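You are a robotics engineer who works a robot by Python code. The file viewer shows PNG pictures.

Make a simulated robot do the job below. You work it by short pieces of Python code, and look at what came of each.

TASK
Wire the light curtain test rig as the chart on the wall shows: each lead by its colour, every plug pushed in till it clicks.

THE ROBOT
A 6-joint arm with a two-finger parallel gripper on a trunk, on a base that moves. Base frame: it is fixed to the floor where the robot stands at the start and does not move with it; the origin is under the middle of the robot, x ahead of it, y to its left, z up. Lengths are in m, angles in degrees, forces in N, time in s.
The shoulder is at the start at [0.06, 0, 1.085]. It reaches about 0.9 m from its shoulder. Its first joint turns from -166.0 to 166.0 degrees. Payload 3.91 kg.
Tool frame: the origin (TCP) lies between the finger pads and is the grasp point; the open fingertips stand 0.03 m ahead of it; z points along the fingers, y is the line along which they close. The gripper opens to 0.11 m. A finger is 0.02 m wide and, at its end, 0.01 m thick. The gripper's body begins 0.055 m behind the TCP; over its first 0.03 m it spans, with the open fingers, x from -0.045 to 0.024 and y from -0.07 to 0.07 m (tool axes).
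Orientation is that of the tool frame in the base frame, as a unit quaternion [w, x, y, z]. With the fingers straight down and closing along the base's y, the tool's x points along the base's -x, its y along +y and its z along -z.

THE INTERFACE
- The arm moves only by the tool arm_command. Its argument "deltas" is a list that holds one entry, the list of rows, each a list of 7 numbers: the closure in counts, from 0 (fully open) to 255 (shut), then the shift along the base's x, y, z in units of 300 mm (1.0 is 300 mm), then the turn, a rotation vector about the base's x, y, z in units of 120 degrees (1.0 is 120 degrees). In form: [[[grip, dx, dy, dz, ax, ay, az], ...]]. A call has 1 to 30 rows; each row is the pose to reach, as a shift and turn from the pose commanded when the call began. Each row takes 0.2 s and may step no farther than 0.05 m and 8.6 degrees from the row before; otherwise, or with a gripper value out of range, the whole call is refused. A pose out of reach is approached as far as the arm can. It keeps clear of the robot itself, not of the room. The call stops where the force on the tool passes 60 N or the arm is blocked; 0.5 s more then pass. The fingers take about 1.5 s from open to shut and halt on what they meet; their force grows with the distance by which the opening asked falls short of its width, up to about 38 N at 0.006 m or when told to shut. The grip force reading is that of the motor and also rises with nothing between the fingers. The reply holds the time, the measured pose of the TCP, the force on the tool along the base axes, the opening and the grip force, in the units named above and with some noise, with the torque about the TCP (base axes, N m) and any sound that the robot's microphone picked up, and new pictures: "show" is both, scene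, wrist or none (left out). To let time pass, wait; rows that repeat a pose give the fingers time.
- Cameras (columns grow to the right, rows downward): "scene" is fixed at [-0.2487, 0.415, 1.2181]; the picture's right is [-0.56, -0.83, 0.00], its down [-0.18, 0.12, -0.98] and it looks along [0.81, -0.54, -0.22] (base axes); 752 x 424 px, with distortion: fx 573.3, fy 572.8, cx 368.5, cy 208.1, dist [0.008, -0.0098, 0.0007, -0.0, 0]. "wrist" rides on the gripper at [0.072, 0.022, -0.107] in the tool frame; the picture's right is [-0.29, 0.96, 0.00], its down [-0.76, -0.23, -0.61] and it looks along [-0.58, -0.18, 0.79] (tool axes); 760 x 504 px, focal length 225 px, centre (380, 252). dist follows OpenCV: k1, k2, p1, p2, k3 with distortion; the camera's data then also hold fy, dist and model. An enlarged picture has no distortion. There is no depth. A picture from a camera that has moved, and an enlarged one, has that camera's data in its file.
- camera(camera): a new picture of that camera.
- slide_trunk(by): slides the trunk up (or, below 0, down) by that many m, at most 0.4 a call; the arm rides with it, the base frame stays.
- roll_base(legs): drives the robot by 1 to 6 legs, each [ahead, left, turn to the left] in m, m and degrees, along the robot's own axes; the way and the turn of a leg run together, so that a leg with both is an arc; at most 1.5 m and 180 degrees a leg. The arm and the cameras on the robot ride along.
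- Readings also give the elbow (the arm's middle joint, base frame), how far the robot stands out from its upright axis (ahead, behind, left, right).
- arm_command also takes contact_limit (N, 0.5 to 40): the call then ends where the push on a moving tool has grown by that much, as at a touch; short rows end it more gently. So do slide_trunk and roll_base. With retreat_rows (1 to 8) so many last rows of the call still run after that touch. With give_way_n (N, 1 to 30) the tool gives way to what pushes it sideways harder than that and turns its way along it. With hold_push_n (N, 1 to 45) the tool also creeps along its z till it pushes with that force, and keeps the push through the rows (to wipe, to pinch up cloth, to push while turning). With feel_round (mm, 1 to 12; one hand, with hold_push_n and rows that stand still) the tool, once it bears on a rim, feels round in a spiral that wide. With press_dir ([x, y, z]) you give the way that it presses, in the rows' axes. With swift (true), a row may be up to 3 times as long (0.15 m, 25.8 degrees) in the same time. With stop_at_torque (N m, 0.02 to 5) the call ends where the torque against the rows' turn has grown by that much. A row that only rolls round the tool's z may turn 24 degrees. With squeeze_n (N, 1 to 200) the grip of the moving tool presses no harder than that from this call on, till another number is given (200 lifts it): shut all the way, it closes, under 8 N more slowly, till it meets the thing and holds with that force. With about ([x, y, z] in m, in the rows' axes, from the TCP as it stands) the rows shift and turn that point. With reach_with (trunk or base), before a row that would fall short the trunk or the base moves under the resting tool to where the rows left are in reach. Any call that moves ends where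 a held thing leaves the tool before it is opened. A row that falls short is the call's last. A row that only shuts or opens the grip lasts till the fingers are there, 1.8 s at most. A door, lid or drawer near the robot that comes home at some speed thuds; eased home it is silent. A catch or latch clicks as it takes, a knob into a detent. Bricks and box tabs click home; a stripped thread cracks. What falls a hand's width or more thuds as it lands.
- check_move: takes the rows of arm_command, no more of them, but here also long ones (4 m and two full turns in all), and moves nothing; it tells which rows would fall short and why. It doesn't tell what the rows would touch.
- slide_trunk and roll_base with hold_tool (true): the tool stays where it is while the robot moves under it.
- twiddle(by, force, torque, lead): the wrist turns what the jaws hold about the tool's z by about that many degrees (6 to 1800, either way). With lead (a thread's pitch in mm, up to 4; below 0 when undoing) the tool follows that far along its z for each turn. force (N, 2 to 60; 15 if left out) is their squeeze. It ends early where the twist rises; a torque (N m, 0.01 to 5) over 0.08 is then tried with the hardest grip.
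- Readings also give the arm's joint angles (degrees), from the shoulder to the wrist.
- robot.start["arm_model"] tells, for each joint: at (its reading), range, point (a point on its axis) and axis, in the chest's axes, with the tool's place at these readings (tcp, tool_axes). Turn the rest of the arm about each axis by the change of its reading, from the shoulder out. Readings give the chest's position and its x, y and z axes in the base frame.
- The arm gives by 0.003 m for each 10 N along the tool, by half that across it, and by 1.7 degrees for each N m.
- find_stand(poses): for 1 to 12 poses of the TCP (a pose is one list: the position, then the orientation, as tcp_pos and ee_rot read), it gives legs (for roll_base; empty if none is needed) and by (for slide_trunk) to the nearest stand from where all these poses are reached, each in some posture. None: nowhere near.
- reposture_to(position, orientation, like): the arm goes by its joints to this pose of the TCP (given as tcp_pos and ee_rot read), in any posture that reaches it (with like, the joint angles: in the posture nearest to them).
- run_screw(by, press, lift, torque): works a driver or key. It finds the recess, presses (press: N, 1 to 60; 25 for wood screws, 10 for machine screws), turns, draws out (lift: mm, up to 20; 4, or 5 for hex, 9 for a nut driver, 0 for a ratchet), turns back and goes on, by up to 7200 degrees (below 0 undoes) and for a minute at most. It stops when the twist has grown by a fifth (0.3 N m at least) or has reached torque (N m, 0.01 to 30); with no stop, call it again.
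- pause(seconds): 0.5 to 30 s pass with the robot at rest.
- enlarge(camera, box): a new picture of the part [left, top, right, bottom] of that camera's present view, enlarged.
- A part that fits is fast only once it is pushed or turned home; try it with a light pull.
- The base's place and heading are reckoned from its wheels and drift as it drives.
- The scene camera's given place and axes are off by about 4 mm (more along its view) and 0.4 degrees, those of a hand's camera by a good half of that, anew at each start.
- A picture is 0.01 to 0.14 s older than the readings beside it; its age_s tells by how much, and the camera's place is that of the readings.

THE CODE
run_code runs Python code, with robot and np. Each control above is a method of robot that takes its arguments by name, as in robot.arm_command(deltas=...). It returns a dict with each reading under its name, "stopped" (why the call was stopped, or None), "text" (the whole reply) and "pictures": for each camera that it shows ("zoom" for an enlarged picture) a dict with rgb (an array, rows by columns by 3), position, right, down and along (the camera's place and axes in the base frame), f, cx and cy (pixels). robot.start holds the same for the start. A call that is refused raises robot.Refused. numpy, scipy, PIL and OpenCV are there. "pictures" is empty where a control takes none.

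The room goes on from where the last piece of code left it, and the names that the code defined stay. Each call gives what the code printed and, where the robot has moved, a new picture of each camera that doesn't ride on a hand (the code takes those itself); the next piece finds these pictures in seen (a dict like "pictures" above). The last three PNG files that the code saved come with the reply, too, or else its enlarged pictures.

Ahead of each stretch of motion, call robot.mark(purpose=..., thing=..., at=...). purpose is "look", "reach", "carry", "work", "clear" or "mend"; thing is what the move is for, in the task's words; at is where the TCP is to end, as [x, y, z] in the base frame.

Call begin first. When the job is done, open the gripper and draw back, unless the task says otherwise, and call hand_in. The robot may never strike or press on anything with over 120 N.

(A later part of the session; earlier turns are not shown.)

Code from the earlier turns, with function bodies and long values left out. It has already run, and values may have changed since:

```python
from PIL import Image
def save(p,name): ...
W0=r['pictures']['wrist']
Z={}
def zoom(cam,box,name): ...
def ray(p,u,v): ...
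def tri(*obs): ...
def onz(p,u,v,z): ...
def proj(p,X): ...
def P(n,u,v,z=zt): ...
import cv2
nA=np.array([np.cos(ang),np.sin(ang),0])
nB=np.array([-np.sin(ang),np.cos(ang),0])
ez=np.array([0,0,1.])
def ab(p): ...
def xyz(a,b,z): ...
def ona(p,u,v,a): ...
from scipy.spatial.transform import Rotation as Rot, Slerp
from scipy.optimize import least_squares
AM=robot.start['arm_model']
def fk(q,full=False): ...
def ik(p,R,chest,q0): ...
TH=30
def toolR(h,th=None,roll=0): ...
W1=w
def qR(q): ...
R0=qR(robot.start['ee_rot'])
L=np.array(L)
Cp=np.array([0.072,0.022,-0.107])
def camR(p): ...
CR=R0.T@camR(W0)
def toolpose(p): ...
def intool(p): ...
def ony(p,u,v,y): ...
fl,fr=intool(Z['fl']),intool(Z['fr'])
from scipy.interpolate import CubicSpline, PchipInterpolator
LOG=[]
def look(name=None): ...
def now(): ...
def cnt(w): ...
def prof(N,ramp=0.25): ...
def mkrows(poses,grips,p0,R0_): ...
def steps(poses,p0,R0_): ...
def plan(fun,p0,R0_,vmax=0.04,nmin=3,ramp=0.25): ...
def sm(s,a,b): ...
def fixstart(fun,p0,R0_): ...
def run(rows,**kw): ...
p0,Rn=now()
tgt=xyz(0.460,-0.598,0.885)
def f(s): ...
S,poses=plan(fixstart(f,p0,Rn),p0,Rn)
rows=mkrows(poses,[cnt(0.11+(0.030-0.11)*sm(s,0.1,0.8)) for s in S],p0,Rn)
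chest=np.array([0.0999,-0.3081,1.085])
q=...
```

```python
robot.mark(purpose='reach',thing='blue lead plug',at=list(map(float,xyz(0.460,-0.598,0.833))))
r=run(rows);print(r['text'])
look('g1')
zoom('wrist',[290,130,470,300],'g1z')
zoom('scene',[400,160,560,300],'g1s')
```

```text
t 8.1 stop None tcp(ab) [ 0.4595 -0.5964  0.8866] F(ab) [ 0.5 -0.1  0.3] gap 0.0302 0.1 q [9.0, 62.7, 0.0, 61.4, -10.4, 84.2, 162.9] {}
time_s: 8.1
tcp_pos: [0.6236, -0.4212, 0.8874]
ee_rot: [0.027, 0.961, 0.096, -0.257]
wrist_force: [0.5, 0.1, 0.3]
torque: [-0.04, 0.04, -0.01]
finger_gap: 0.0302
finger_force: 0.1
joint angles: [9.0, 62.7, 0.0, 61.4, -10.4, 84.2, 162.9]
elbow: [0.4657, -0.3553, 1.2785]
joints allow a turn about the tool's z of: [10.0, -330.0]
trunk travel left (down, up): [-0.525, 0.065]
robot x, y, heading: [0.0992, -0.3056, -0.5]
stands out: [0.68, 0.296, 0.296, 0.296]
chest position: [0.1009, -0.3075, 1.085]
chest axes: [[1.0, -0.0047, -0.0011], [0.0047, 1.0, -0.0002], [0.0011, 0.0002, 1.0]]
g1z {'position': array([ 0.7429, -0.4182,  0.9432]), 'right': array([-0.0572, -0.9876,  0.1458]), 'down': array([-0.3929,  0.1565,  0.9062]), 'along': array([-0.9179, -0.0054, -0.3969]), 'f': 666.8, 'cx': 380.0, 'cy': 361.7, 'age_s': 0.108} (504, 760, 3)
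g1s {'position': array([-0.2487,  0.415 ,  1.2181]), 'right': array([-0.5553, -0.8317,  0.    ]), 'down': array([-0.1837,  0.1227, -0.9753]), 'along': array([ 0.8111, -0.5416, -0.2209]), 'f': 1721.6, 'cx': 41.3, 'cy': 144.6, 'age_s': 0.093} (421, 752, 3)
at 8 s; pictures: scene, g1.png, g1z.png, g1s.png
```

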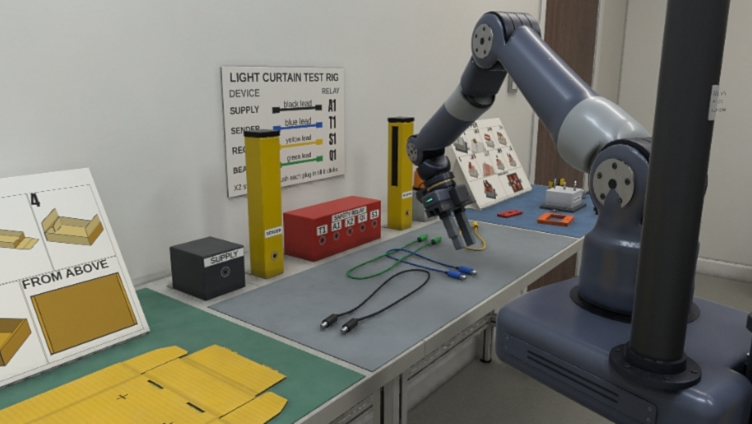

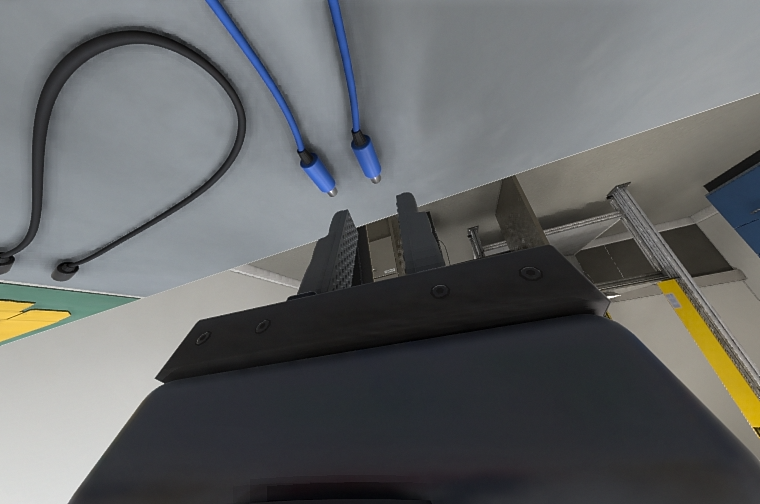

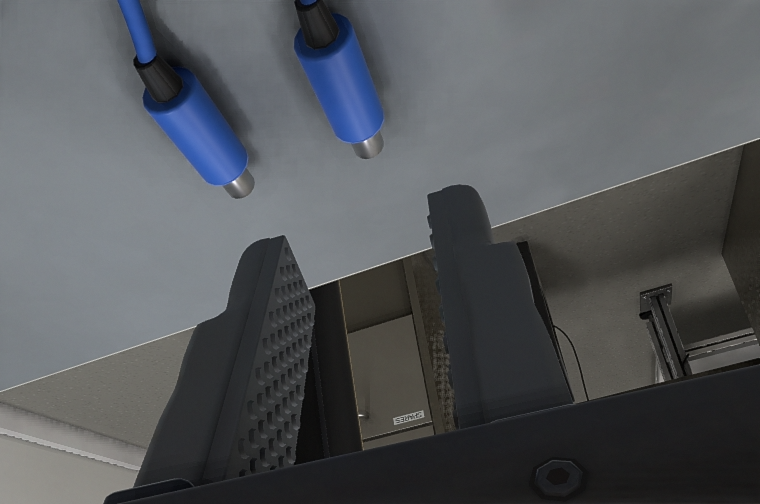

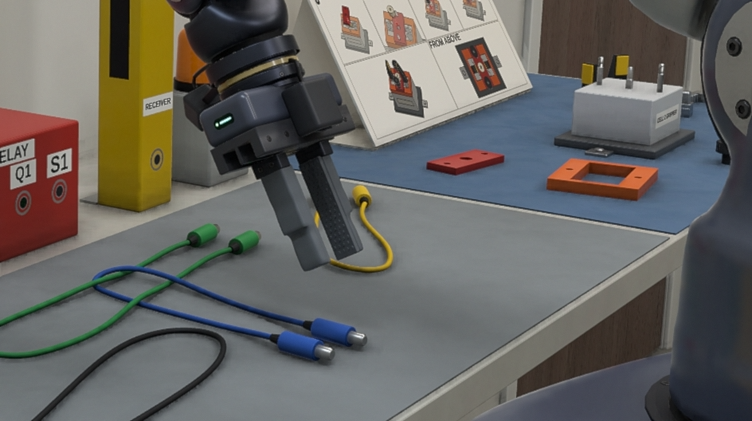

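```python
zoom('wrist',[290,125,410,205],'g1p')
zoom('wrist',[315,180,435,260],'g1f')
zoom('scene',[430,222,530,282],'g1sf')
```

```text
g1p {'position': array([ 0.7429, -0.4182,  0.9432]), 'right': array([-0.0572, -0.9876,  0.1458]), 'down': array([-0.3929,  0.1565,  0.9062]), 'along': array([-0.9179, -0.0054, -0.3969]), 'f': 1417.0, 'cx': 569.0, 'cy': 800.1, 'age_s': 0.108} (504, 760, 3)
g1f {'position': array([ 0.7429, -0.4182,  0.9432]), 'right': array([-0.0572, -0.9876,  0.1458]), 'down': array([-0.3929,  0.1565,  0.9062]), 'along': array([-0.9179, -0.0054, -0.3969]), 'f': 1417.0, 'cx': 411.5, 'cy': 453.6, 'age_s': 0.108} (504, 760, 3)
g1sf {'position': array([-0.2487,  0.415 ,  1.2181]), 'right': array([-0.5553, -0.8317,  0.    ]), 'down': array([-0.1837,  0.1227, -0.9753]), 'along': array([ 0.8111, -0.5416, -0.2209]), 'f': 4018.5, 'cx': -405.1, 'cy': -97.4, 'age_s': 0.093} (421, 752, 3)
at 8 s; pictures: g1p.png, g1f.png, g1sf.png
```

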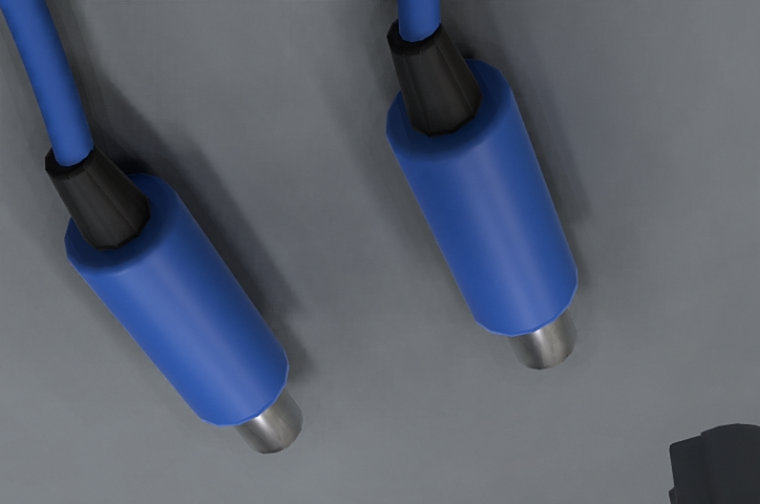

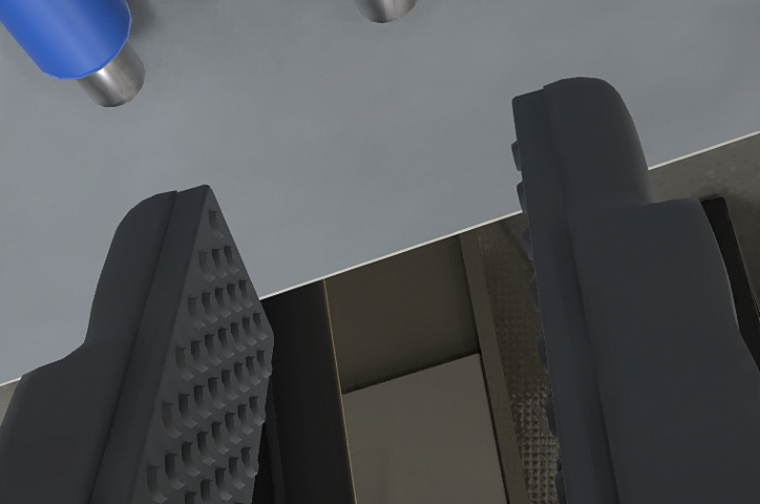

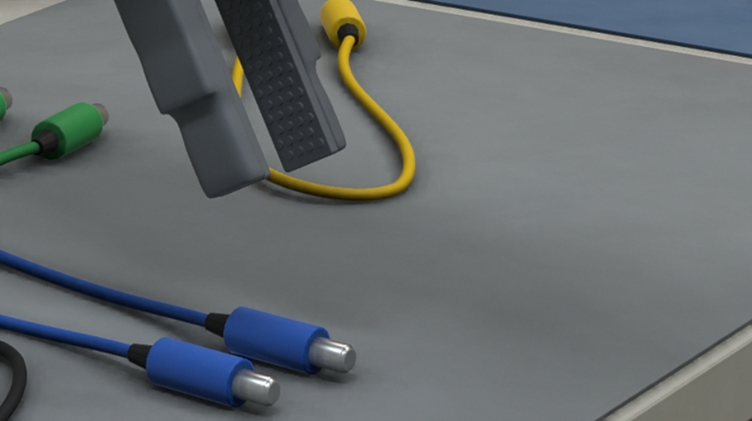

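```python
def corr_w(p,x):
    # true wrist camera: offsets in the tool frame
    T,R=toolpose(p); q=dict(p)
    Rc=R@Rot.from_rotvec(x[3:6]).as_matrix()@CR
    q['position']=T+R@(Cp+x[:3]);q['right'],q['down'],q['along']=Rc.T;return q
def corr_rigid(p,x,about=None):
    q=dict(p);D=Rot.from_rotvec(x[3:6]).as_matrix()
    c=np.array(p['position']) if about is None else about
    q['position']=c+D@(np.array(p['position'])-c)+x[:3]
    q['right'],q['down'],q['along']=(D@camR(p)).T;return q
def is_scene(p): return abs(p['position'][0]+0.2487)<1e-3 and abs(p['position'][1]-0.415)<1e-3
STAND={'w0':0}
PTS={ # name: [(picture,u,v,sigma px)]
 'bLtip':[('bl',451,326,3),('w0',111,324,3),('w1b',254,139,3)],
 'bRtip':[('bl',601,257,3),('w0',66,343,3)],
 'bLrel':[('bl',165,243,3),('g1p',70,156,3)],
 'bRrel':[('bl',318,181,3),('g1p',415,33,3)],
 'k1tip':[('blk',139,287,2),('w0',628,158,3)],
 'k2tip':[('blk',266,317,2),('w0',605,118,3)],
 'snd':[('s1',584,167,1),('w1s',428,247,1.5)],
 'sup':[('s1',354,241,1),('w1s',747,136,2)],
 'T1':[('s2',205,311,1),('w1s',121,352,2)],
 'c1':[('s1',545,277,2),('w1s',403,181,2)],
 'c2':[('s1',626,247,2),('w1s',297,219,2)],
}
FING=[('fl',367,92,1,-1,0.1101),('fl',454,234,-1,-1,0.1101),('fr',293,108,1,1,0.1101),('fr',309,292,-1,1,0.1101),
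      ('g1f',209,184,1,-1,0.0302),('g1f',275,337,-1,-1,0.0302),('g1f',512,97,1,1,0.0302)]
SF=[('g1sf',286,171,1,1,0.0302,'g1'),('g1sf',333,153,-1,1,0.0302,'g1')]
CUR=1
def getcam(n,x):
    p=Z[n] if isinstance(n,str) else n
    if is_scene(p): return corr_rigid(p,x[6:12])
    q=corr_w(p,x[:6])
    st=STAND.get(n,1) if isinstance(n,str) else CUR
    if st!=CUR:
        o=x[15:18] if st==0 else x[18:21]
        q=corr_rigid(q,np.r_[o[0],o[1],0,0,0,o[2]],about=np.array([0,0,0.]) if st==0 else np.array([0.1,-0.3,0]))
    return q
def BA(verbose=True):
    global XC,PT
    names=list(PTS)
    x0=np.r_[np.zeros(21),np.concatenate([tri(*[(Z[o[0]],o[1],o[2]) for o in PTS[n]])[0] for n in names])]
    pri=np.r_[[0.003]*3,[np.radians(0.25)]*3,[0.006]*3,[np.radians(0.4)]*3,0.0005,0.001,0.002,0.004,0.004,np.radians(0.4),0.006,0.006,np.radians(0.5)]
    def f(x):
        res=list(x[:21]/pri);cams={}
        def C(n):
            if n not in cams: cams[n]=getcam(n,x)
            return cams[n]
        for i,n in enumerate(names):
            X=x[21+3*i:24+3*i]
            for pn,u,v,s in PTS[n]: res+=list((proj(C(pn),X)-[u,v])/s)
        def fp(sx,sy,g): return np.array([sx*(0.01+x[12]),sy*(g/2+x[13]),0.03+x[14]])
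        for pn,u,v,sx,sy,g in FING:
            T,R=toolpose(Z[pn]);res+=list((proj(corr_w(Z[pn],x[:6]),T+R@fp(sx,sy,g))-[u,v])/2)
        for pn,u,v,sx,sy,g,wn in SF:
            T,R=toolpose(Z[wn]);res+=list((proj(C(pn),T+R@fp(sx,sy,g))-[u,v])/2)
        return np.array(res)
    s=least_squares(f,x0,x_scale=1e-3);XC=s.x[:21];PT={n:s.x[21+3*i:24+3*i] for i,n in enumerate(names)}
    sd=np.sqrt(np.diag(np.linalg.inv(s.jac.T@s.jac)))
    if verbose:
        print('wrist',XC[:3]*1e3,np.degrees(XC[3:6]),'sd',sd[:3]*1e3);print('scene',XC[6:9]*1e3,np.degrees(XC[9:12]));print('pad',XC[12:15]*1e3,'odo',XC[15:21])
        print('res',s.fun[21:].round(1))
        for i,n in enumerate(names): print(n,ab(PT[n]),(sd[21+3*i:24+3*i]*1e3).round(1))
BA()
```

```text
wrist [-4.355   1.1724  2.6582] [-0.0822  0.0003 -0.1117] sd [0.4261 0.5097 1.6152]
scene [ 0.0002 -2.5289 -0.8264] [-0.0021  0.2099 -0.365 ]
pad [-0.129   1.0775 -1.2651] odo [-0.001  -0.0024 -0.0023  0.     -0.     -0.    ]
res [ 0.1  0.1 -0.2  0.2  0.2  0.1  0.   0.   0.1  0.2  0.1 -0.  -0.  -0.
  0.8 -0.3 -0.5 -0.3 -0.1 -0.1 -0.2 -0.2 -0.  -0.  -0.1 -0.2 -0.  -0.1
 -0.1 -0.1  0.1  0.2  0.2  0.4  0.1  0.1  0.1  0.3 -0.2 -0.4 -0.2 -0.5
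 -0.  -0.  -0.  -0.   0.4 -0.1  0.5 -0.5  0.2 -0.1 -0.2 -0.1 -0.4 -0.2
 -0.4  0.6  0.1  0.4 -0.7  0.6 -0.4 -0.2]
bLtip [ 0.4213 -0.5518  0.8077] [1.3 1.3 1.6]
bRtip [ 0.417  -0.5916  0.8084] [3.8 3.7 2.4]
bLrel [ 0.473  -0.557   0.8082] [1.  0.4 1.5]
bRrel [ 0.4686 -0.5975  0.8083] [0.9 0.4 1.5]
k1tip [ 0.4979 -0.1906  0.8093] [3.2 2.  2.9]
k2tip [ 0.4587 -0.1973  0.8092] [3.  2.  2.8]
snd [ 0.7601 -0.3344  0.8456] [2.4 1.7 2.7]
sup [ 0.7617 -0.205   0.8454] [2.6 2.1 3. ]
T1 [ 0.7588 -0.4842  0.8456] [2.5 1.5 2.5]
c1 [ 0.7611 -0.309   0.8002] [2.6 1.9 2.9]
c2 [ 0.7613 -0.3601  0.7998] [2.6 1.8 2.9]
at 8 s; pictures: none, as the robot has not moved
```

```python
from scipy.ndimage import map_coordinates, gaussian_filter
from scipy.spatial import ConvexHull
def cam(n): return getcam(n,XC)
def projN(p,X):
    d=X-p['position'];z=d@p['along']
    return np.c_[p['cx']+p['f']*(d@p['right'])/z,p['cy']+p['f']*(d@p['down'])/z]
def dirv(h,pitch=0):
    h=np.radians(h);pt=np.radians(pitch);return np.cos(pt)*(np.cos(h)*nA+np.sin(h)*nB)+np.sin(pt)*ez
def circ(c,d,r,n=48):
    u=np.cross(d,ez);u/=np.linalg.norm(u);v=np.cross(d,u);t=np.linspace(0,2*np.pi,n,endpoint=False)
    return c+r*(np.outer(np.cos(t),u)+np.outer(np.sin(t),v))
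RB,LB=0.008,0.030
def hullpts(p,S,d,r=None,L=None):
    r=r or RB;L=L or LB;c=0.0006
    X=np.vstack([circ(S,d,r-c),circ(S-d*c,d,r),circ(S-d*(L-c),d,r),circ(S-d*L,d,r-c)]);U=projN(p,X)
    return U[ConvexHull(U).vertices]
def sdist(H,Q):
    E=np.roll(H,-1,0)-H;Nn=np.c_[E[:,1],-E[:,0]];Nn/=np.linalg.norm(Nn,axis=1)[:,None]+1e-12
    return (Q@Nn.T-(H*Nn).sum(1)).max(1)
def edgepts(p,H,rng):
    im=gaussian_filter(np.asarray(p['rgb']).astype(float),(1,1,0))
    E=np.roll(H,-1,0)-H;l=np.linalg.norm(E,axis=1);cs=np.r_[0,np.cumsum(l)];out=[]
    for s in np.linspace(0,cs[-1],90,endpoint=False):
        i=np.searchsorted(cs,s,side='right')-1;e=E[i]/l[i];q=H[i]+e*(s-cs[i]);n=np.array([e[1],-e[0]])
        t=np.arange(-rng,rng+0.01,0.5);Q=q+np.outer(t,n)
        if Q.min()<1 or Q[:,0].max()>im.shape[1]-2 or Q[:,1].max()>im.shape[0]-2: continue
        v=np.stack([map_coordinates(im[...,c],[Q[:,1],Q[:,0]],order=1) for c in range(3)],1)
        g=np.linalg.norm(np.gradient(v,axis=0),axis=1);k=g.argmax()
        if g[k]>1.0 and 0<k<len(t)-1: out.append(Q[k])
    return np.array(out)
def draw(p,plugs,name,pts=None):
    im=np.asarray(p['rgb']).copy()
    for S,d in plugs:
        for c,r_ in [(S,RB),(S-d*LB,RB),(S+d*0.014,0.0042),(S-d*(LB+0.008),0.0033)]:
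            cv2.polylines(im,[(projN(p,circ(c,d,r_))*16).astype(np.int32)],True,(255,0,255),1,cv2.LINE_AA,4)
        cv2.polylines(im,[(hullpts(p,S,d)*16).astype(np.int32)],True,(255,60,0),1,cv2.LINE_AA,4)
    if pts is not None:
        for q in pts: cv2.circle(im,tuple(int(round(v)) for v in q),1,(255,255,255),-1)
    Image.fromarray(im).save(name+'.png')
def fitplug(pics,x0,free=(0,1,3),rngs=(16,10,6,4),quiet=False):
    # x: a,b,z of the shoulder, heading, pitch, r, L
    x=np.array(list(x0)+[0,RB,LB][len(x0)-4:],float);free=list(free);sc=np.array([1e-3,1e-3,1e-3,1,1,1e-3,1e-3])
    def mod(y): return xyz(*y[:3]),dirv(y[3],y[4]),y[5],y[6]
    for rng in rngs:
        EP=[edgepts(p,hullpts(p,*mod(x)),rng) for p in pics]
        def f(v):
            y=x.copy();y[free]=v*sc[free]
            return np.concatenate([sdist(hullpts(p,*mod(y)),Q) for p,Q in zip(pics,EP)])
        s=least_squares(f,x[free]/sc[free],loss='cauchy',f_scale=max(1,rng/5),diff_step=None,jac='3-point');x[free]=s.x*sc[free]
    if not quiet: print('plug',x,'med res',np.median(np.abs(s.fun)).round(2),len(s.fun))
    return x
c=cam('g1p');cs_=cam('bl')
xr=fitplug([c],[0.431,-0.593,0.808,173.5],free=(0,1,3,5,6))
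xl=fitplug([c],[0.435,-0.553,0.808,174],free=(0,1,3,5,6))
xr2=fitplug([c,cs_],xr,free=(0,1,2,3,4,5,6))
xl2=fitplug([c,cs_],xl,free=(0,1,2,3,4,5,6))
pl=[(xyz(*x[:3]),dirv(x[3],x[4])) for x in (xr2,xl2)]
draw(c,pl,'o1');draw(cs_,pl,'o2')
print('heading bench from sockets',np.degrees(np.arctan2(*( (ab(PT['sup'])-ab(PT['T1']))[:2]))))
```

```text
plug [  0.4282  -0.5929   0.808  173.4192   0.       0.0075   0.0328] med res 0.11 76
plug [  0.4327  -0.5523   0.808  173.5879   0.       0.0075   0.0306] med res 0.1 84
plug [  0.4286  -0.593    0.8084 173.4945   0.1721   0.0075   0.03  ] med res 0.25 159
plug [  0.4333  -0.5526   0.8086 173.6186   0.0806   0.0075   0.0295] med res 0.25 158
heading bench from sockets 0.5981547910383173
at 8 s; pictures: o1.png, o2.png
```

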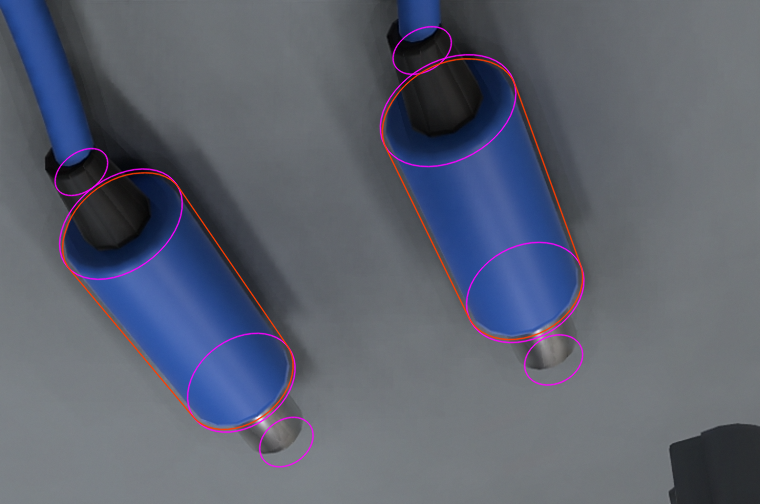

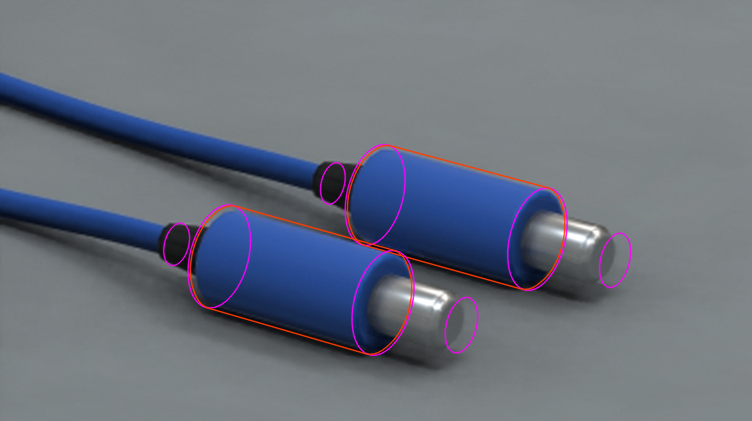

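```python
RB,LB=0.0075,0.030
def head(R):
    d=-np.cos(np.radians(TH))*R[:,0]+np.sin(np.radians(TH))*R[:,2];v=ab(d)
    return np.degrees(np.arctan2(v[1],v[0])),np.degrees(np.arcsin(v[2])),np.degrees(np.arcsin(R[2,1]))
def line(p1,R1,grip,vmax=0.02,nmin=3,fun=None,ramp=0.3):
    p0,Ra=now();dv=Rot.from_matrix(R1@Ra.T).as_rotvec()
    def f(s):
        k=sm(s,0,0.7);d=p1-p0
        return p0+np.r_[d[:2]*k,d[2]*s] if fun=='down' else p0+d*s, Rot.from_rotvec(dv*(k if fun=='down' else s)).as_matrix()@Ra
    S,poses=plan(f,p0,Ra,vmax,nmin,ramp)
    return mkrows(poses,[grip]*len(S),p0,Ra)
print(head(now()[1]))
GB=0.029;ZG=0.832
g=xyz(*xr2[:3])-dirv(xr2[3])*GB;g[2]=ZG
robot.mark(purpose='reach',thing='blue lead plug',at=list(map(float,g)))
rows=line(g,toolR(xr2[3]+18.5),cnt(0.030),vmax=0.012,fun='down')
r=run(rows,contact_limit=5);print(ab(g),head(now()[1]))
zoom('wrist',[315,165,435,265],'g2p')
zoom('scene',[435,245,495,285],'g2s')
```

```text
(np.float64(172.9719671985247), np.float64(0.03306354343152059), np.float64(0.0811074568332164))
t 10.8 stop None tcp(ab) [ 0.455  -0.5963  0.8321] F(ab) [ 0.5 -0.2  0.1] gap 0.0302 0.1 q [9.0, 68.6, 0.0, 60.7, -10.8, 79.2, 163.5] {}
[ 0.4574 -0.5963  0.832 ] (np.float64(173.54019440912143), np.float64(0.14328949350136633), np.float64(0.08947433453148884))
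g2p {'position': array([ 0.7387, -0.4183,  0.8885]), 'right': array([-0.0472, -0.9881,  0.1464]), 'down': array([-0.3927,  0.1531,  0.9069]), 'along': array([-0.9184, -0.0148, -0.3952]), 'f': 1133.6, 'cx': 405.2, 'cy': 438.5, 'age_s': 0.092} (504, 760, 3)
g2s {'position': array([-0.2487,  0.415 ,  1.2181]), 'right': array([-0.5553, -0.8317,  0.    ]), 'down': array([-0.1837,  0.1227, -0.9753]), 'along': array([ 0.8111, -0.5416, -0.2209]), 'f': 6023.6, 'cx': -637.6, 'cy': -387.9, 'age_s': 0.077} (421, 752, 3)
at 11 s; pictures: scene, g2p.png, g2s.png
```

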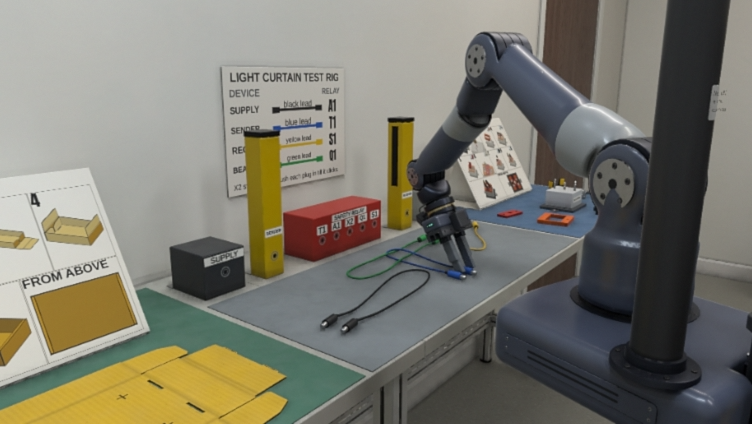

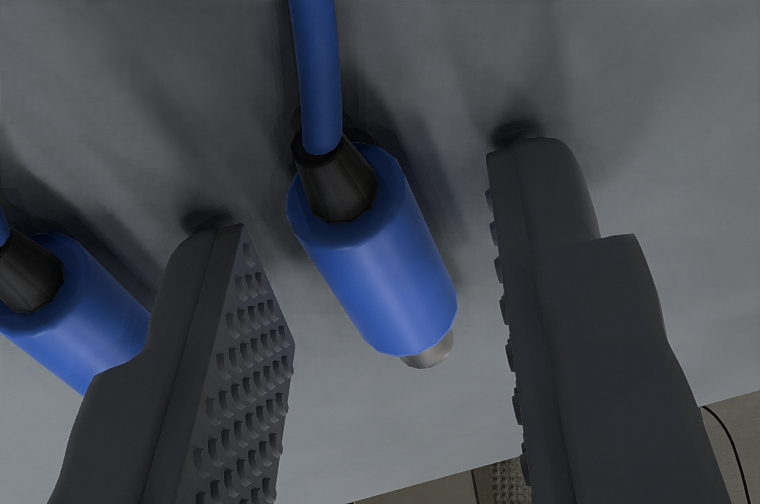

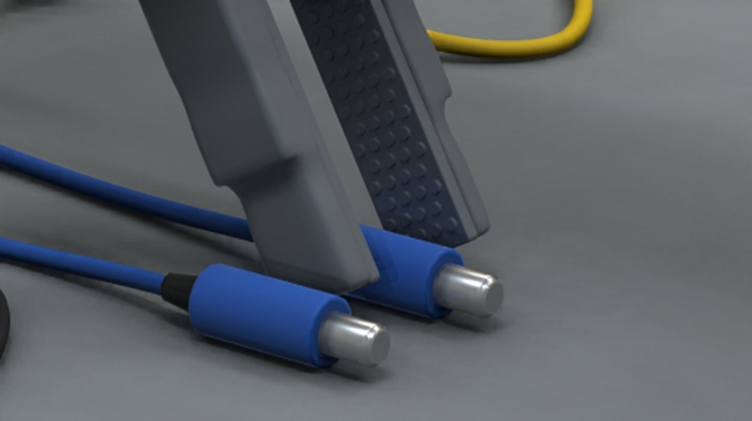

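```python
c2=cam('g2p')
x2=fitplug([c2],xr2,free=(0,1,3))
x2b=fitplug([c2],xr2,free=(0,1,2,3))
print(ab(np.array(r['tcp_pos'])), r['chest position'], r['chest axes'])
for l in LOG: print(np.array(l[0])-l[2], np.degrees(Rot.from_matrix(qR(l[1])@l[3].T).as_rotvec()))
T,R=now();print('shoulder in tool',R.T@(xyz(*x2b[:3])-T))
robot.mark(purpose='reach',thing='blue lead plug',at=list(map(float,T)))
r=run([[255,0,0,0,0,0,0]]);print(r['text'])
zoom('wrist',[315,165,435,265],'g3p')
zoom('scene',[435,245,495,285],'g3s')
```

```text
plug [  0.4278  -0.5926   0.8084 173.5382   0.1721   0.0075   0.03  ] med res 0.48 86
plug [  0.4276  -0.5926   0.8083 173.559    0.1721   0.0075   0.03  ] med res 0.47 86
[ 0.455  -0.596   0.8318] [0.101, -0.3075, 1.085] [[1.0, -0.0047, -0.0012], [0.0047, 1.0, -0.0002], [0.0012, 0.0002, 1.0]]
[-0.0014 -0.0014  0.0008] [-0.0491 -0.0854 -0.0234]
[-0.0001  0.0003 -0.0003] [-0.0244 -0.0509 -0.1133]
shoulder in tool [-0.012  -0.0006  0.0345]
t 11.4 stop None tcp(ab) [ 0.4568 -0.5979  0.8329] F(ab) [-1.1 -0.6  0.1] gap 0.0139 38.3 q [9.1, 68.5, 0.0, 60.7, -10.6, 79.2, 163.2] {'mean force': [-0.16, -0.31, -0.36]}
time_s: 11.4
tcp_pos: [0.621, -0.421, 0.8323]
ee_rot: [0.026, 0.961, 0.101, -0.258]
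wrist_force: [-0.9, -0.9, 0.1]
mean force: [-0.16, -0.31, -0.36]
torque: [0.01, 0.0, -0.03]
finger_gap: 0.0139
finger_force: 38.3
joint angles: [9.1, 68.5, 0.0, 60.7, -10.6, 79.2, 163.2]
elbow: [0.483, -0.3627, 1.2426]
joints allow a turn about the tool's z of: [10.0, -330.0]
trunk travel left (down, up): [-0.525, 0.065]
robot x, y, heading: [0.0992, -0.3056, -0.5]
stands out: [0.677, 0.296, 0.296, 0.296]
chest position: [0.101, -0.3075, 1.085]
chest axes: [[1.0, -0.0047, -0.0012], [0.0047, 1.0, -0.0002], [0.0012, 0.0002, 1.0]]
g3p {'position': array([ 0.7409, -0.4194,  0.8894]), 'right': array([-0.0472, -0.9884,  0.1445]), 'down': array([-0.3937,  0.1513,  0.9067]), 'along': array([-0.918 , -0.0141, -0.3962]), 'f': 1133.6, 'cx': 405.2, 'cy': 438.5, 'age_s': 0.093} (504, 760, 3)
g3s {'position': array([-0.2487,  0.415 ,  1.2181]), 'right': array([-0.5553, -0.8317,  0.    ]), 'down': array([-0.1837,  0.1227, -0.9753]), 'along': array([ 0.8111, -0.5416, -0.2209]), 'f': 6023.6, 'cx': -637.6, 'cy': -387.9, 'age_s': 0.078} (421, 752, 3)
at 11 s; pictures: scene, g3p.png, g3s.png
```

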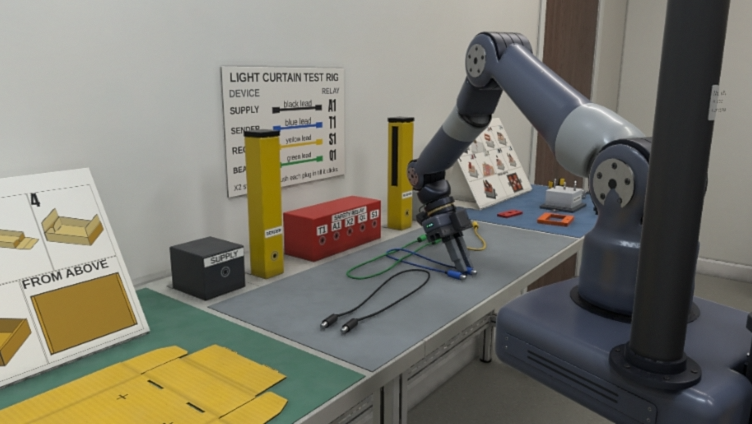

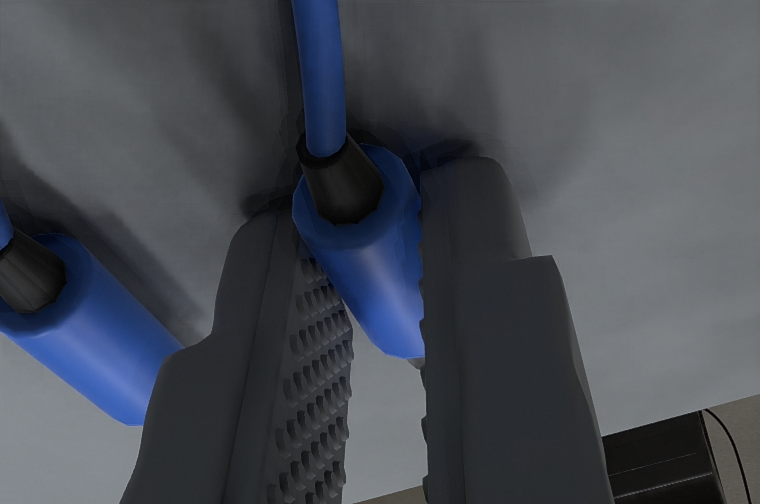

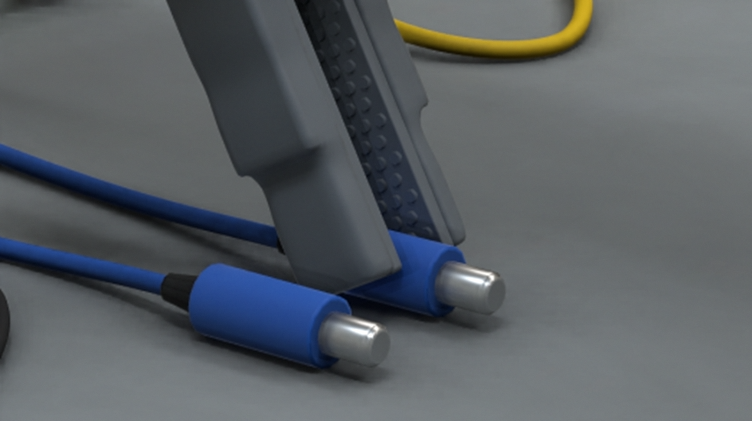

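```python
# pose estimate: dead reckoning of the commands, filtered with the noisy readings
EST={'p':xyz(0.4558,-0.5967,0.8323),'R':toolR(173.5+18.5),'v':0.35e-3**2}
def meas(r):
    p,R=toolpose(look());p2=np.array(r['tcp_pos']);R2=qR(r['ee_rot'])
    return (p+p2)/2, Rot.from_rotvec(Rot.from_matrix(R2@R.T).as_rotvec()/2).as_matrix()@R
def now(): return EST['p'].copy(),EST['R'].copy()
def run(rows,free=True,**kw):
    r=robot.arm_command(deltas=[rows],**kw)
    pm,Rm=meas(r);last=np.array(rows[-1]);p=EST['p']+last[1:4]*0.3;R=Rot.from_rotvec(last[4:]*np.radians(120)).as_matrix()@EST['R']
    inn=pm-p;rin=Rot.from_matrix(Rm@R.T).as_rotvec()
    if r['stopped']: EST.update(p=pm,R=Rm,v=0.6e-3**2)
    elif free:
        v=EST['v']+(min(0.0007,0.003*np.linalg.norm(last[1:4]*0.3)))**2;K=v/(v+0.6e-3**2)
        EST.update(p=p+K*inn,R=Rot.from_rotvec(rin*0.5).as_matrix()@R,v=v*(1-K))
    else: EST.update(p=p,R=R)
    extra=[l for l in r['text'].split('\n') if not any(l.startswith(k) for k in ('time_s','tcp_pos','ee_rot','wrist_force','finger_','joint','elbow','trunk','robot x','stands','chest','torque','mean force'))]
    F=np.array(r.get('mean force',r['wrist_force']))
    print('t',r['time_s'],'stop',r['stopped'],'| est',ab(EST['p']),'meas-pred mm',(ab(inn)*1e3).round(1),'hd',np.round(head(Rm),2),'F',ab(F).round(1),'gap',r['finger_gap'],r['finger_force'],'q',r['joint angles'],extra)
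    return r
def hprof(N,i0,i1,ramp):
    t=np.arange(1,N+1)-0.5;v=np.clip(np.minimum(t-i0,i1-t)/ramp,0,1);v=np.sin(v*np.pi/2);s=np.cumsum(v);return s/s[-1]
def spline_rows(way,h0,h1,rot=(0,None,3),grip=255,show=True):
    # way: [(row,a,b,z)...] after the start; heading from h0 to h1 (bench degrees)
    p0,Ra=now();N=way[-1][0]
    K=np.array([[0,*ab(p0)]]+[list(w) for w in way],float)
    cs=CubicSpline(K[:,0],K[:,1:],bc_type='clamped')
    Hs=hprof(N,rot[0],rot[1] or N,rot[2]);dv=Rot.from_matrix(Ra@toolR(h0+18.5).T).as_rotvec()
    poses=[(xyz(*cs(i+1)),Rot.from_rotvec(dv*(1-Hs[i])).as_matrix()@toolR(h0+(h1-h0)*Hs[i]+18.5)) for i in range(N)]
    gr=[grip(i+1) if callable(grip) else grip for i in range(N)]
    if show: print('steps',np.round(steps(poses,p0,Ra),3),'zmin',min(p[2] for p,_ in poses).round(4),'amax',max(ab(p)[0] for p,_ in poses).round(4))
    return mkrows(poses,gr,p0,Ra)
HF=-0.6
rows=spline_rows([(4,0.463,-0.599,0.872),(9,0.52,-0.61,0.93),(15,0.61,-0.60,0.95),(20,0.655,-0.53,0.94),(25,0.678,-0.39,0.895),(30,0.7005,-0.335,0.8696)],173.5,360+HF,rot=(1,27,3))
print(robot.check_move(deltas=[rows])['text'])
```

```text
steps [0.032 7.79 ] zmin 0.8358 amax 0.7005
would fall short: row 26 (row 26: joint 3 at its end (1 is at the shoulder); short by 0.015 m and 226.0 degrees; another posture of the arm reaches the last pose; with reach_with the robot looks for a place from which the rows are in reach)
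at 11 s; pictures: scene
```

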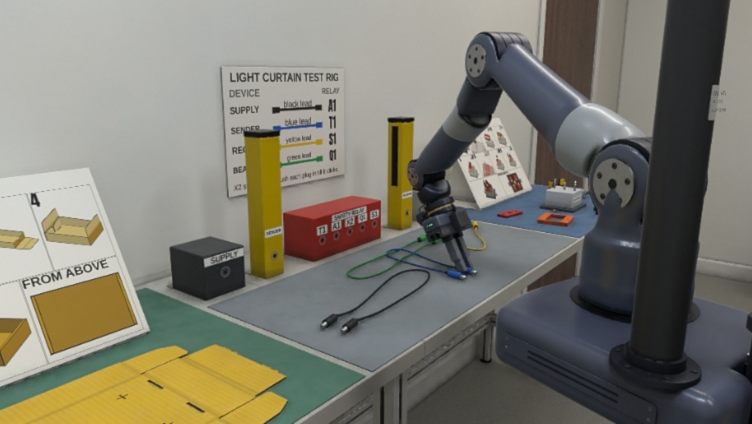

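```python
def mkrows(poses,grips,p0,R0_):
    out=[];prev=np.zeros(3)
    for (p,R),g in zip(poses,grips):
        v=Rot.from_matrix(R@R0_.T).as_rotvec();n=np.linalg.norm(v)
        if n>1e-6:
            v2=v*(1-2*np.pi/n)
            if np.linalg.norm(v2-prev)<np.linalg.norm(v-prev): v=v2
        prev=v;out.append([float(g),*map(float,(p-p0)/0.3),*map(float,v/np.radians(120))])
    return out
rows=spline_rows([(4,0.463,-0.599,0.872),(9,0.52,-0.61,0.93),(15,0.61,-0.60,0.95),(20,0.655,-0.53,0.94),(25,0.678,-0.39,0.895),(30,0.7005,-0.335,0.8696)],173.5,360+HF,rot=(1,27,3))
print(np.array(rows)[22:]);print(robot.check_move(deltas=[rows])['text'])
def simq(rows,q):
    p0,Ra=now();out=[]
    for w in rows:
        w=np.array(w);q,e=ik(p0+w[1:4]*0.3,Rot.from_rotvec(w[4:]*np.radians(120)).as_matrix()@Ra,chest,q);out.append(np.r_[q,e])
    return np.array(out)
print(simq(rows,[9,68.5,60.7,-10.6,79.2,163.2]).round(0))
```

```text
steps [0.032 7.79 ] zmin 0.8358 amax 0.7005
[[255.       0.5121   0.7065   0.2737  -0.       0.       1.3588]
 [255.       0.4952   0.8024   0.2406  -0.       0.       1.4238]
 [255.       0.4838   0.8884   0.209    0.      -0.       1.4865]
 [255.       0.4803   0.9596   0.1809  -0.       0.       1.5324]
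 [255.       0.4829   1.015    0.1575   0.       0.       1.5492]
 [255.       0.4886   1.0545   0.1397   0.       0.       1.5492]
 [255.       0.4942   1.0782   0.1283   0.       0.       1.5492]
 [255.       0.4967   1.0861   0.1243   0.       0.       1.5492]]
every row is in reach
[[  9.  68.  61. -11.  80. 163.   0.]
 [  9.  67.  61. -11.  80. 162.   0.]
 [  8.  65.  62. -14.  80. 158.   0.]
 [  7.  64.  63. -16.  79. 153.   0.]
 [  6.  62.  63. -19.  79. 147.   0.]
 [  4.  61.  64. -22.  78. 142.   0.]
 [  3.  60.  63. -24.  77. 136.   0.]
 [  2.  59.  63. -27.  76. 130.   0.]
 [  1.  58.  62. -29.  74. 124.   0.]
 [  0.  58.  61. -30.  72. 118.   0.]
 [ -0.  58.  61. -32.  70. 112.   0.]
 [ -1.  57.  61. -33.  67. 106.   0.]
 [ -2.  57.  61. -34.  64. 100.   0.]
 [ -2.  57.  61. -34.  60.  94.   0.]
 [ -3.  57.  61. -34.  56.  88.   0.]
 [ -3.  56.  62. -34.  52.  82.   0.]
 [ -4.  55.  64. -34.  48.  75.   0.]
 [ -4.  55.  65. -33.  44.  69.   0.]
 [ -5.  54.  67. -31.  40.  62.   0.]
 [ -7.  54.  69. -29.  36.  56.   0.]
 [ -8.  54.  71. -27.  32.  49.   0.]
 [-10.  54.  72. -24.  28.  42.   0.]
 [-12.  54.  74. -20.  24.  33.   0.]
 [-14.  55.  74. -14.  22.  23.   0.]
 [-15.  56.  74.  -7.  20.  10.   0.]
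 [-16.  58.  73.  -0.  20.   1.   0.]
 [-17.  59.  71.   1.  20.  -1.   0.]
 [-19.  60.  70.  -1.  20.   1.   0.]
 [-19.  61.  69.  -2.  20.   3.   0.]
 [-19.  61.  68.  -2.  20.   3.   0.]]
at 11 s; pictures: scene
```

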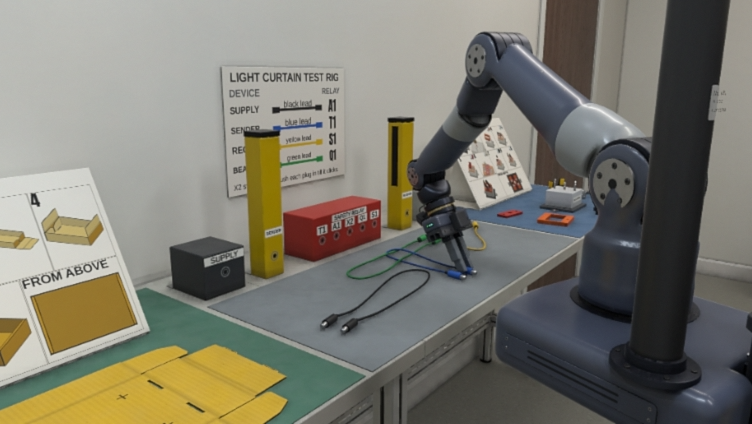

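```python
robot.mark(purpose='carry',thing='blue lead plug to the SENDER socket',at=list(map(float,xyz(0.7005,-0.335,0.8696))))
r=run(rows)
look('i1')
zoom('wrist',[320,180,440,280],'i1z')
zoom('scene',[260,232,330,272],'i1s')
```

```text
t 18.4 stop None | est [ 0.7016 -0.3343  0.8699] meas-pred mm [1.7 1.1 0.5] hd [-0.88  0.01 -0.24] F [-0.5 -0.3 -0.7] gap 0.0138 37.8 q [-19.8, 61.3, 0.0, 68.5, -3.5, 20.2, 4.8] []
i1z {'position': array([ 0.6553, -0.1079,  0.927 ]), 'right': array([-0.0506,  0.9887,  0.1413]), 'down': array([ 0.4057, -0.1089,  0.9074]), 'along': array([ 0.9126,  0.1033, -0.3957]), 'f': 1133.6, 'cx': 380.0, 'cy': 362.9, 'age_s': 0.108} (504, 760, 3)
i1s {'position': array([-0.2487,  0.415 ,  1.2181]), 'right': array([-0.5553, -0.8317,  0.    ]), 'down': array([-0.1837,  0.1227, -0.9753]), 'along': array([ 0.8111, -0.5416, -0.2209]), 'f': 6023.6, 'cx': 1147.6, 'cy': -251.4, 'age_s': 0.093} (421, 752, 3)
at 18 s; pictures: scene, i1.png, i1z.png, i1s.png
```

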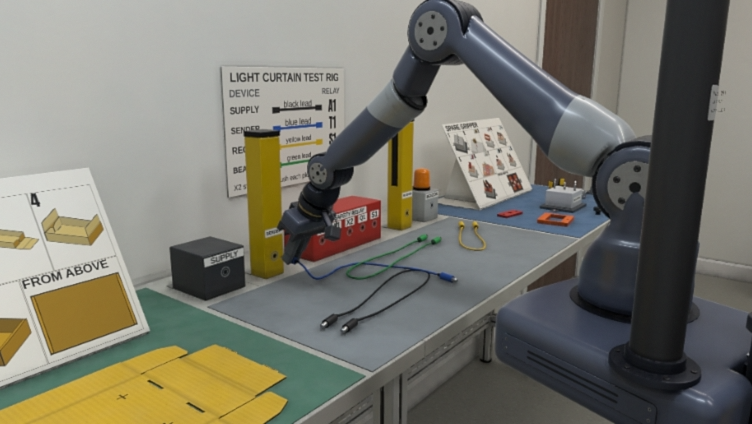

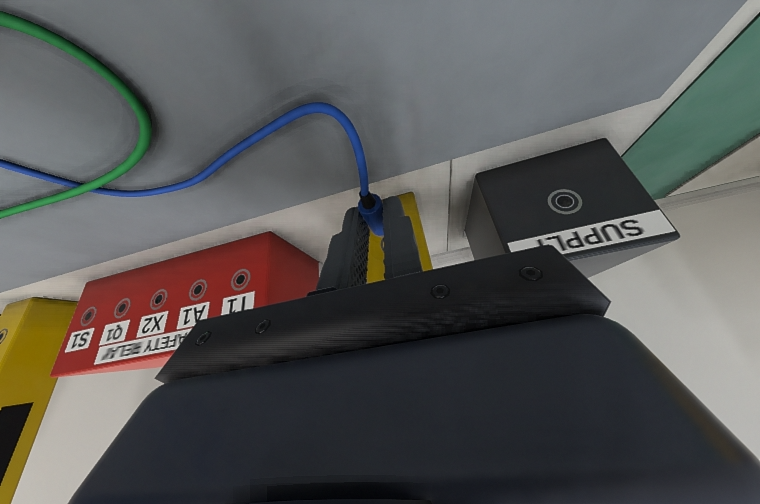

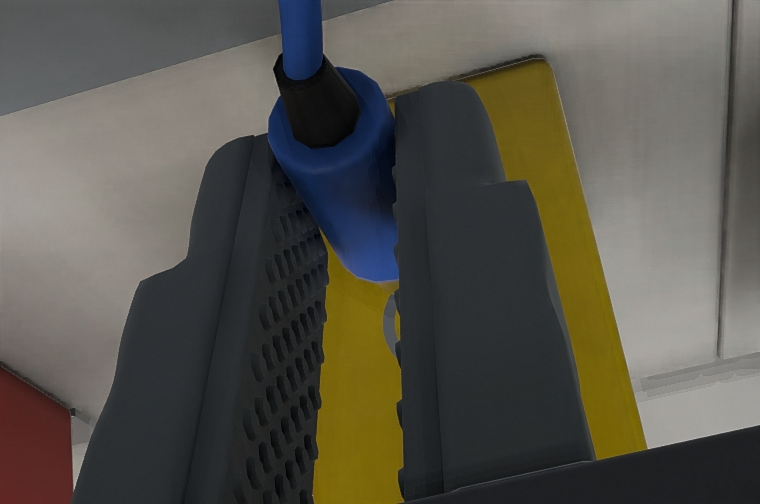

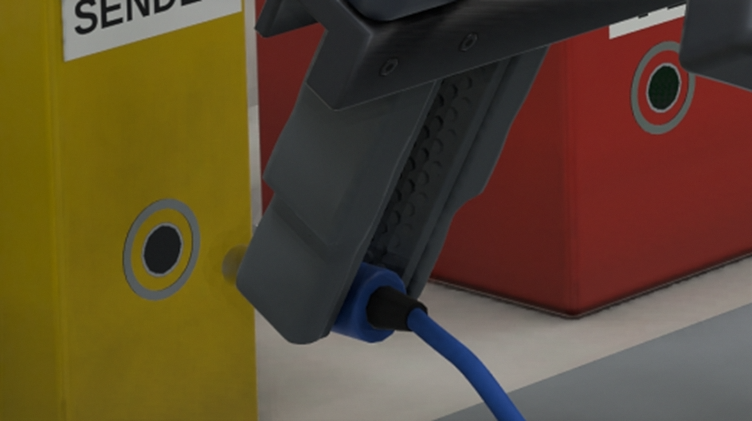

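```python
zoom('wrist',[505,160,625,240],'i1sup')
zoom('wrist',[145,250,265,330],'i1T')
zoom('wrist',[60,270,180,350],'i1S')
```

```text
i1sup {'position': array([ 0.6553, -0.1079,  0.927 ]), 'right': array([-0.0506,  0.9887,  0.1413]), 'down': array([ 0.4057, -0.1089,  0.9074]), 'along': array([ 0.9126,  0.1033, -0.3957]), 'f': 1417.0, 'cx': -785.5, 'cy': 579.6, 'age_s': 0.108} (504, 760, 3)
i1T {'position': array([ 0.6553, -0.1079,  0.927 ]), 'right': array([-0.0506,  0.9887,  0.1413]), 'down': array([ 0.4057, -0.1089,  0.9074]), 'along': array([ 0.9126,  0.1033, -0.3957]), 'f': 1417.0, 'cx': 1482.5, 'cy': 12.6, 'age_s': 0.108} (504, 760, 3)
i1S {'position': array([ 0.6553, -0.1079,  0.927 ]), 'right': array([-0.0506,  0.9887,  0.1413]), 'down': array([ 0.4057, -0.1089,  0.9074]), 'along': array([ 0.9126,  0.1033, -0.3957]), 'f': 1417.0, 'cx': 2018.0, 'cy': -113.4, 'age_s': 0.108} (504, 760, 3)
at 18 s; pictures: i1sup.png, i1T.png, i1S.png
```

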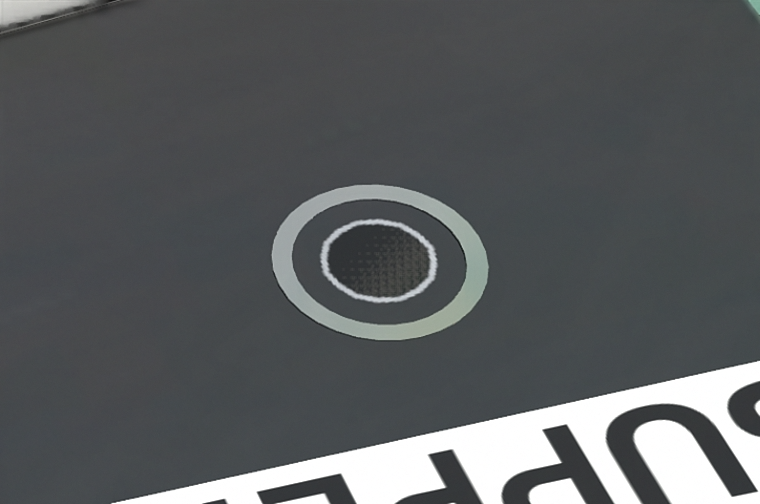

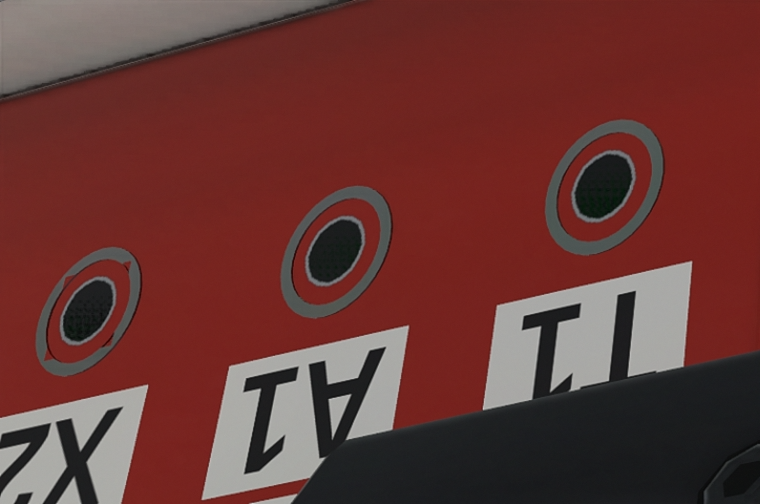

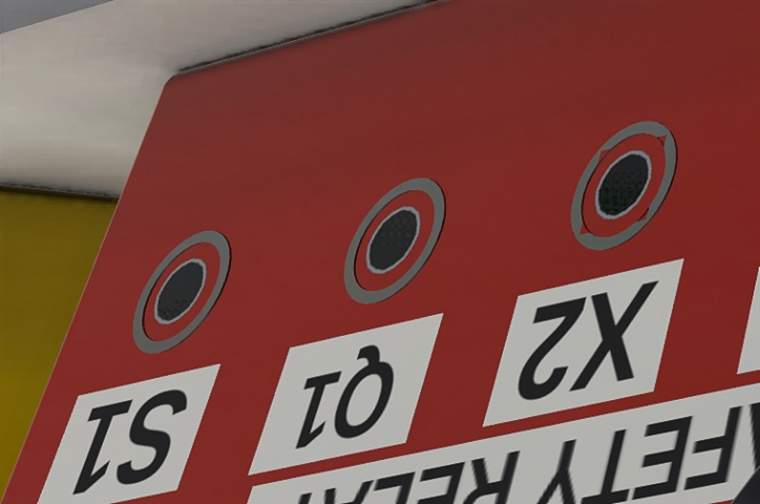

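```python
def ringfit(n,u,v,a=0.760,r0=0.0125,show=False):
    p=cam(n);X=ab(ona(p,u,v,a));x=np.array([X[1],X[2],r0]);d=dirv(HF)
    def H(y):
        U=projN(p,circ(xyz(a,y[0],y[1]),d,y[2],96));return U[ConvexHull(U).vertices]
    scale=p['f']/np.linalg.norm(xyz(*X)-p['position'])*1e-3
    for rng in (1.0*scale,0.7*scale,0.5*scale):
        Q=edgepts(p,H(x),max(rng,2))
        s=least_squares(lambda y:sdist(H(y*1e-3),Q),x*1e3,loss='cauchy',f_scale=0.7,jac='3-point');x=s.x*1e-3
    uv=proj(p,xyz(a,x[0],x[1]))
    print(n,'uv',uv.round(1),'from',(u,v),'r',(x[2]*1e3).round(2),'res',np.median(np.abs(s.fun)).round(2),len(Q))
    return (n,uv[0],uv[1],0.6)
O={}
for nm,lst in {'sup':[('s1',354,241),('i1sup',379,261)],'snd':[('s1',584,167),('i1s',162,249),('w1s',428,247)],
 'T1':[('s2',205,311),('i1T',604,186),('i1s',663,87)],'A1':[('s2',292,283),('i1T',335,251)],'X2':[('s2',374,257),('i1T',88,311),('i1S',623,185)],
 'Q1':[('s2',453,232),('i1S',394,240)],'S1':[('s2',527,207),('i1S',181,291)],'rec':[('s2',729,142),('s3',234,327)],'bea':[('s3',387,279)]}.items():
    O[nm]=[ringfit(*o,r0=0.012) for o in lst]
```

```text
Traceback (most recent call last):
  File "code24", line 17, in <module>
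    O[nm]=[ringfit(*o,r0=0.012) for o in lst]
           ~~~~~~~^^^^^^^^^^^^^
  File "code24", line 9, in ringfit
    s=least_squares(lambda y:sdist(H(y*1e-3),Q),x*1e3,loss='cauchy',f_scale=0.7,jac='3-point');x=s.x*1e-3
  File "code24", line 9, in <lambda>
    s=least_squares(lambda y:sdist(H(y*1e-3),Q),x*1e3,loss='cauchy',f_scale=0.7,jac='3-point');x=s.x*1e-3
                             ~~~~~^^^^^^^^^^^^^
  File "code17", line 20, in sdist
    return (Q@Nn.T-(H*Nn).sum(1)).max(1)
            ~^~~~~
ValueError: matmul: Input operand 1 has a mismatch in its core dimension 0, with gufunc signature (n?,k),(k,m?)->(n?,m?) (size 2 is different from 0)
at 18 s; pictures: none, as the robot has not moved
```

```python
p=cam('i1sup');print(ab(ona(p,272,258,0.76))-ab(ona(p,379,261,0.76)),ab(ona(p,370,184,0.76))-ab(ona(p,379,261,0.76)),ab(ona(p,328,260,0.76))-ab(ona(p,379,261,0.76)))
O={}
for nm,lst in {'sup':[('s1',354,241),('i1sup',379,261)],'snd':[('s1',584,167),('i1s',162,249),('w1s',428,247)],
 'T1':[('s2',205,311),('i1T',604,186),('i1s',663,87)],'A1':[('s2',292,283),('i1T',335,251)],'X2':[('s2',374,257),('i1T',88,311),('i1S',623,185)],
 'Q1':[('s2',453,232),('i1S',394,240)],'S1':[('s2',527,207),('i1S',181,291)],'rec':[('s2',729,142),('s3',234,327)],'bea':[('s3',387,279)]}.items():
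    O[nm]=[]
    for o in lst:
        try: O[nm].append(ringfit(*o,r0=0.0105))
        except Exception as e: print('fail',nm,o);O[nm].append((*o,1.5))
```

```text
[ 0.     -0.0097 -0.0037] [ 0.      0.0032 -0.0099] [ 0.     -0.0046 -0.0017]
s1 uv [353.9 241. ] from (354, 241) r 10.46 res 0.02 90
i1sup uv [377.4 260.3] from (379, 261) r 10.31 res 0.17 90
s1 uv [583.4 166.8] from (584, 167) r 10.58 res 0.02 90
i1s uv [161.4 249.2] from (162, 249) r 10.51 res 0.06 90
w1s uv [427.7 246.9] from (428, 247) r 10.57 res 0.03 90
s2 uv [204.5 311.4] from (205, 311) r 10.53 res 0.03 90
i1T uv [603.2 185.6] from (604, 186) r 10.53 res 0.25 90
i1s uv [662.9  87.3] from (663, 87) r 10.47 res 0.22 80
s2 uv [291.8 283.1] from (292, 283) r 10.55 res 0.01 90
i1T uv [334.9 250.4] from (335, 251) r 10.57 res 0.08 90
s2 uv [374.5 256.4] from (374, 257) r 10.6 res 0.03 90
i1T uv [ 87.3 310.1] from (88, 311) r 10.61 res 0.07 90
i1S uv [622.8 184. ] from (623, 185) r 10.61 res 0.15 90
s2 uv [452.8 231.1] from (453, 232) r 10.59 res 0.01 90
i1S uv [393.4 239.4] from (394, 240) r 10.65 res 0.02 90
s2 uv [527.  207.1] from (527, 207) r 10.61 res 0.03 90
i1S uv [180.5 290.7] from (181, 291) r 10.69 res 0.03 90
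s2 uv [728.3 141.9] from (729, 142) r 10.69 res 0.47 90
s3 uv [233.5 327.7] from (234, 327) r 10.7 res 0.02 90
s3 uv [385.9 278.4] from (387, 279) r 10.66 res 0.07 90
at 18 s; pictures: none, as the robot has not moved
```

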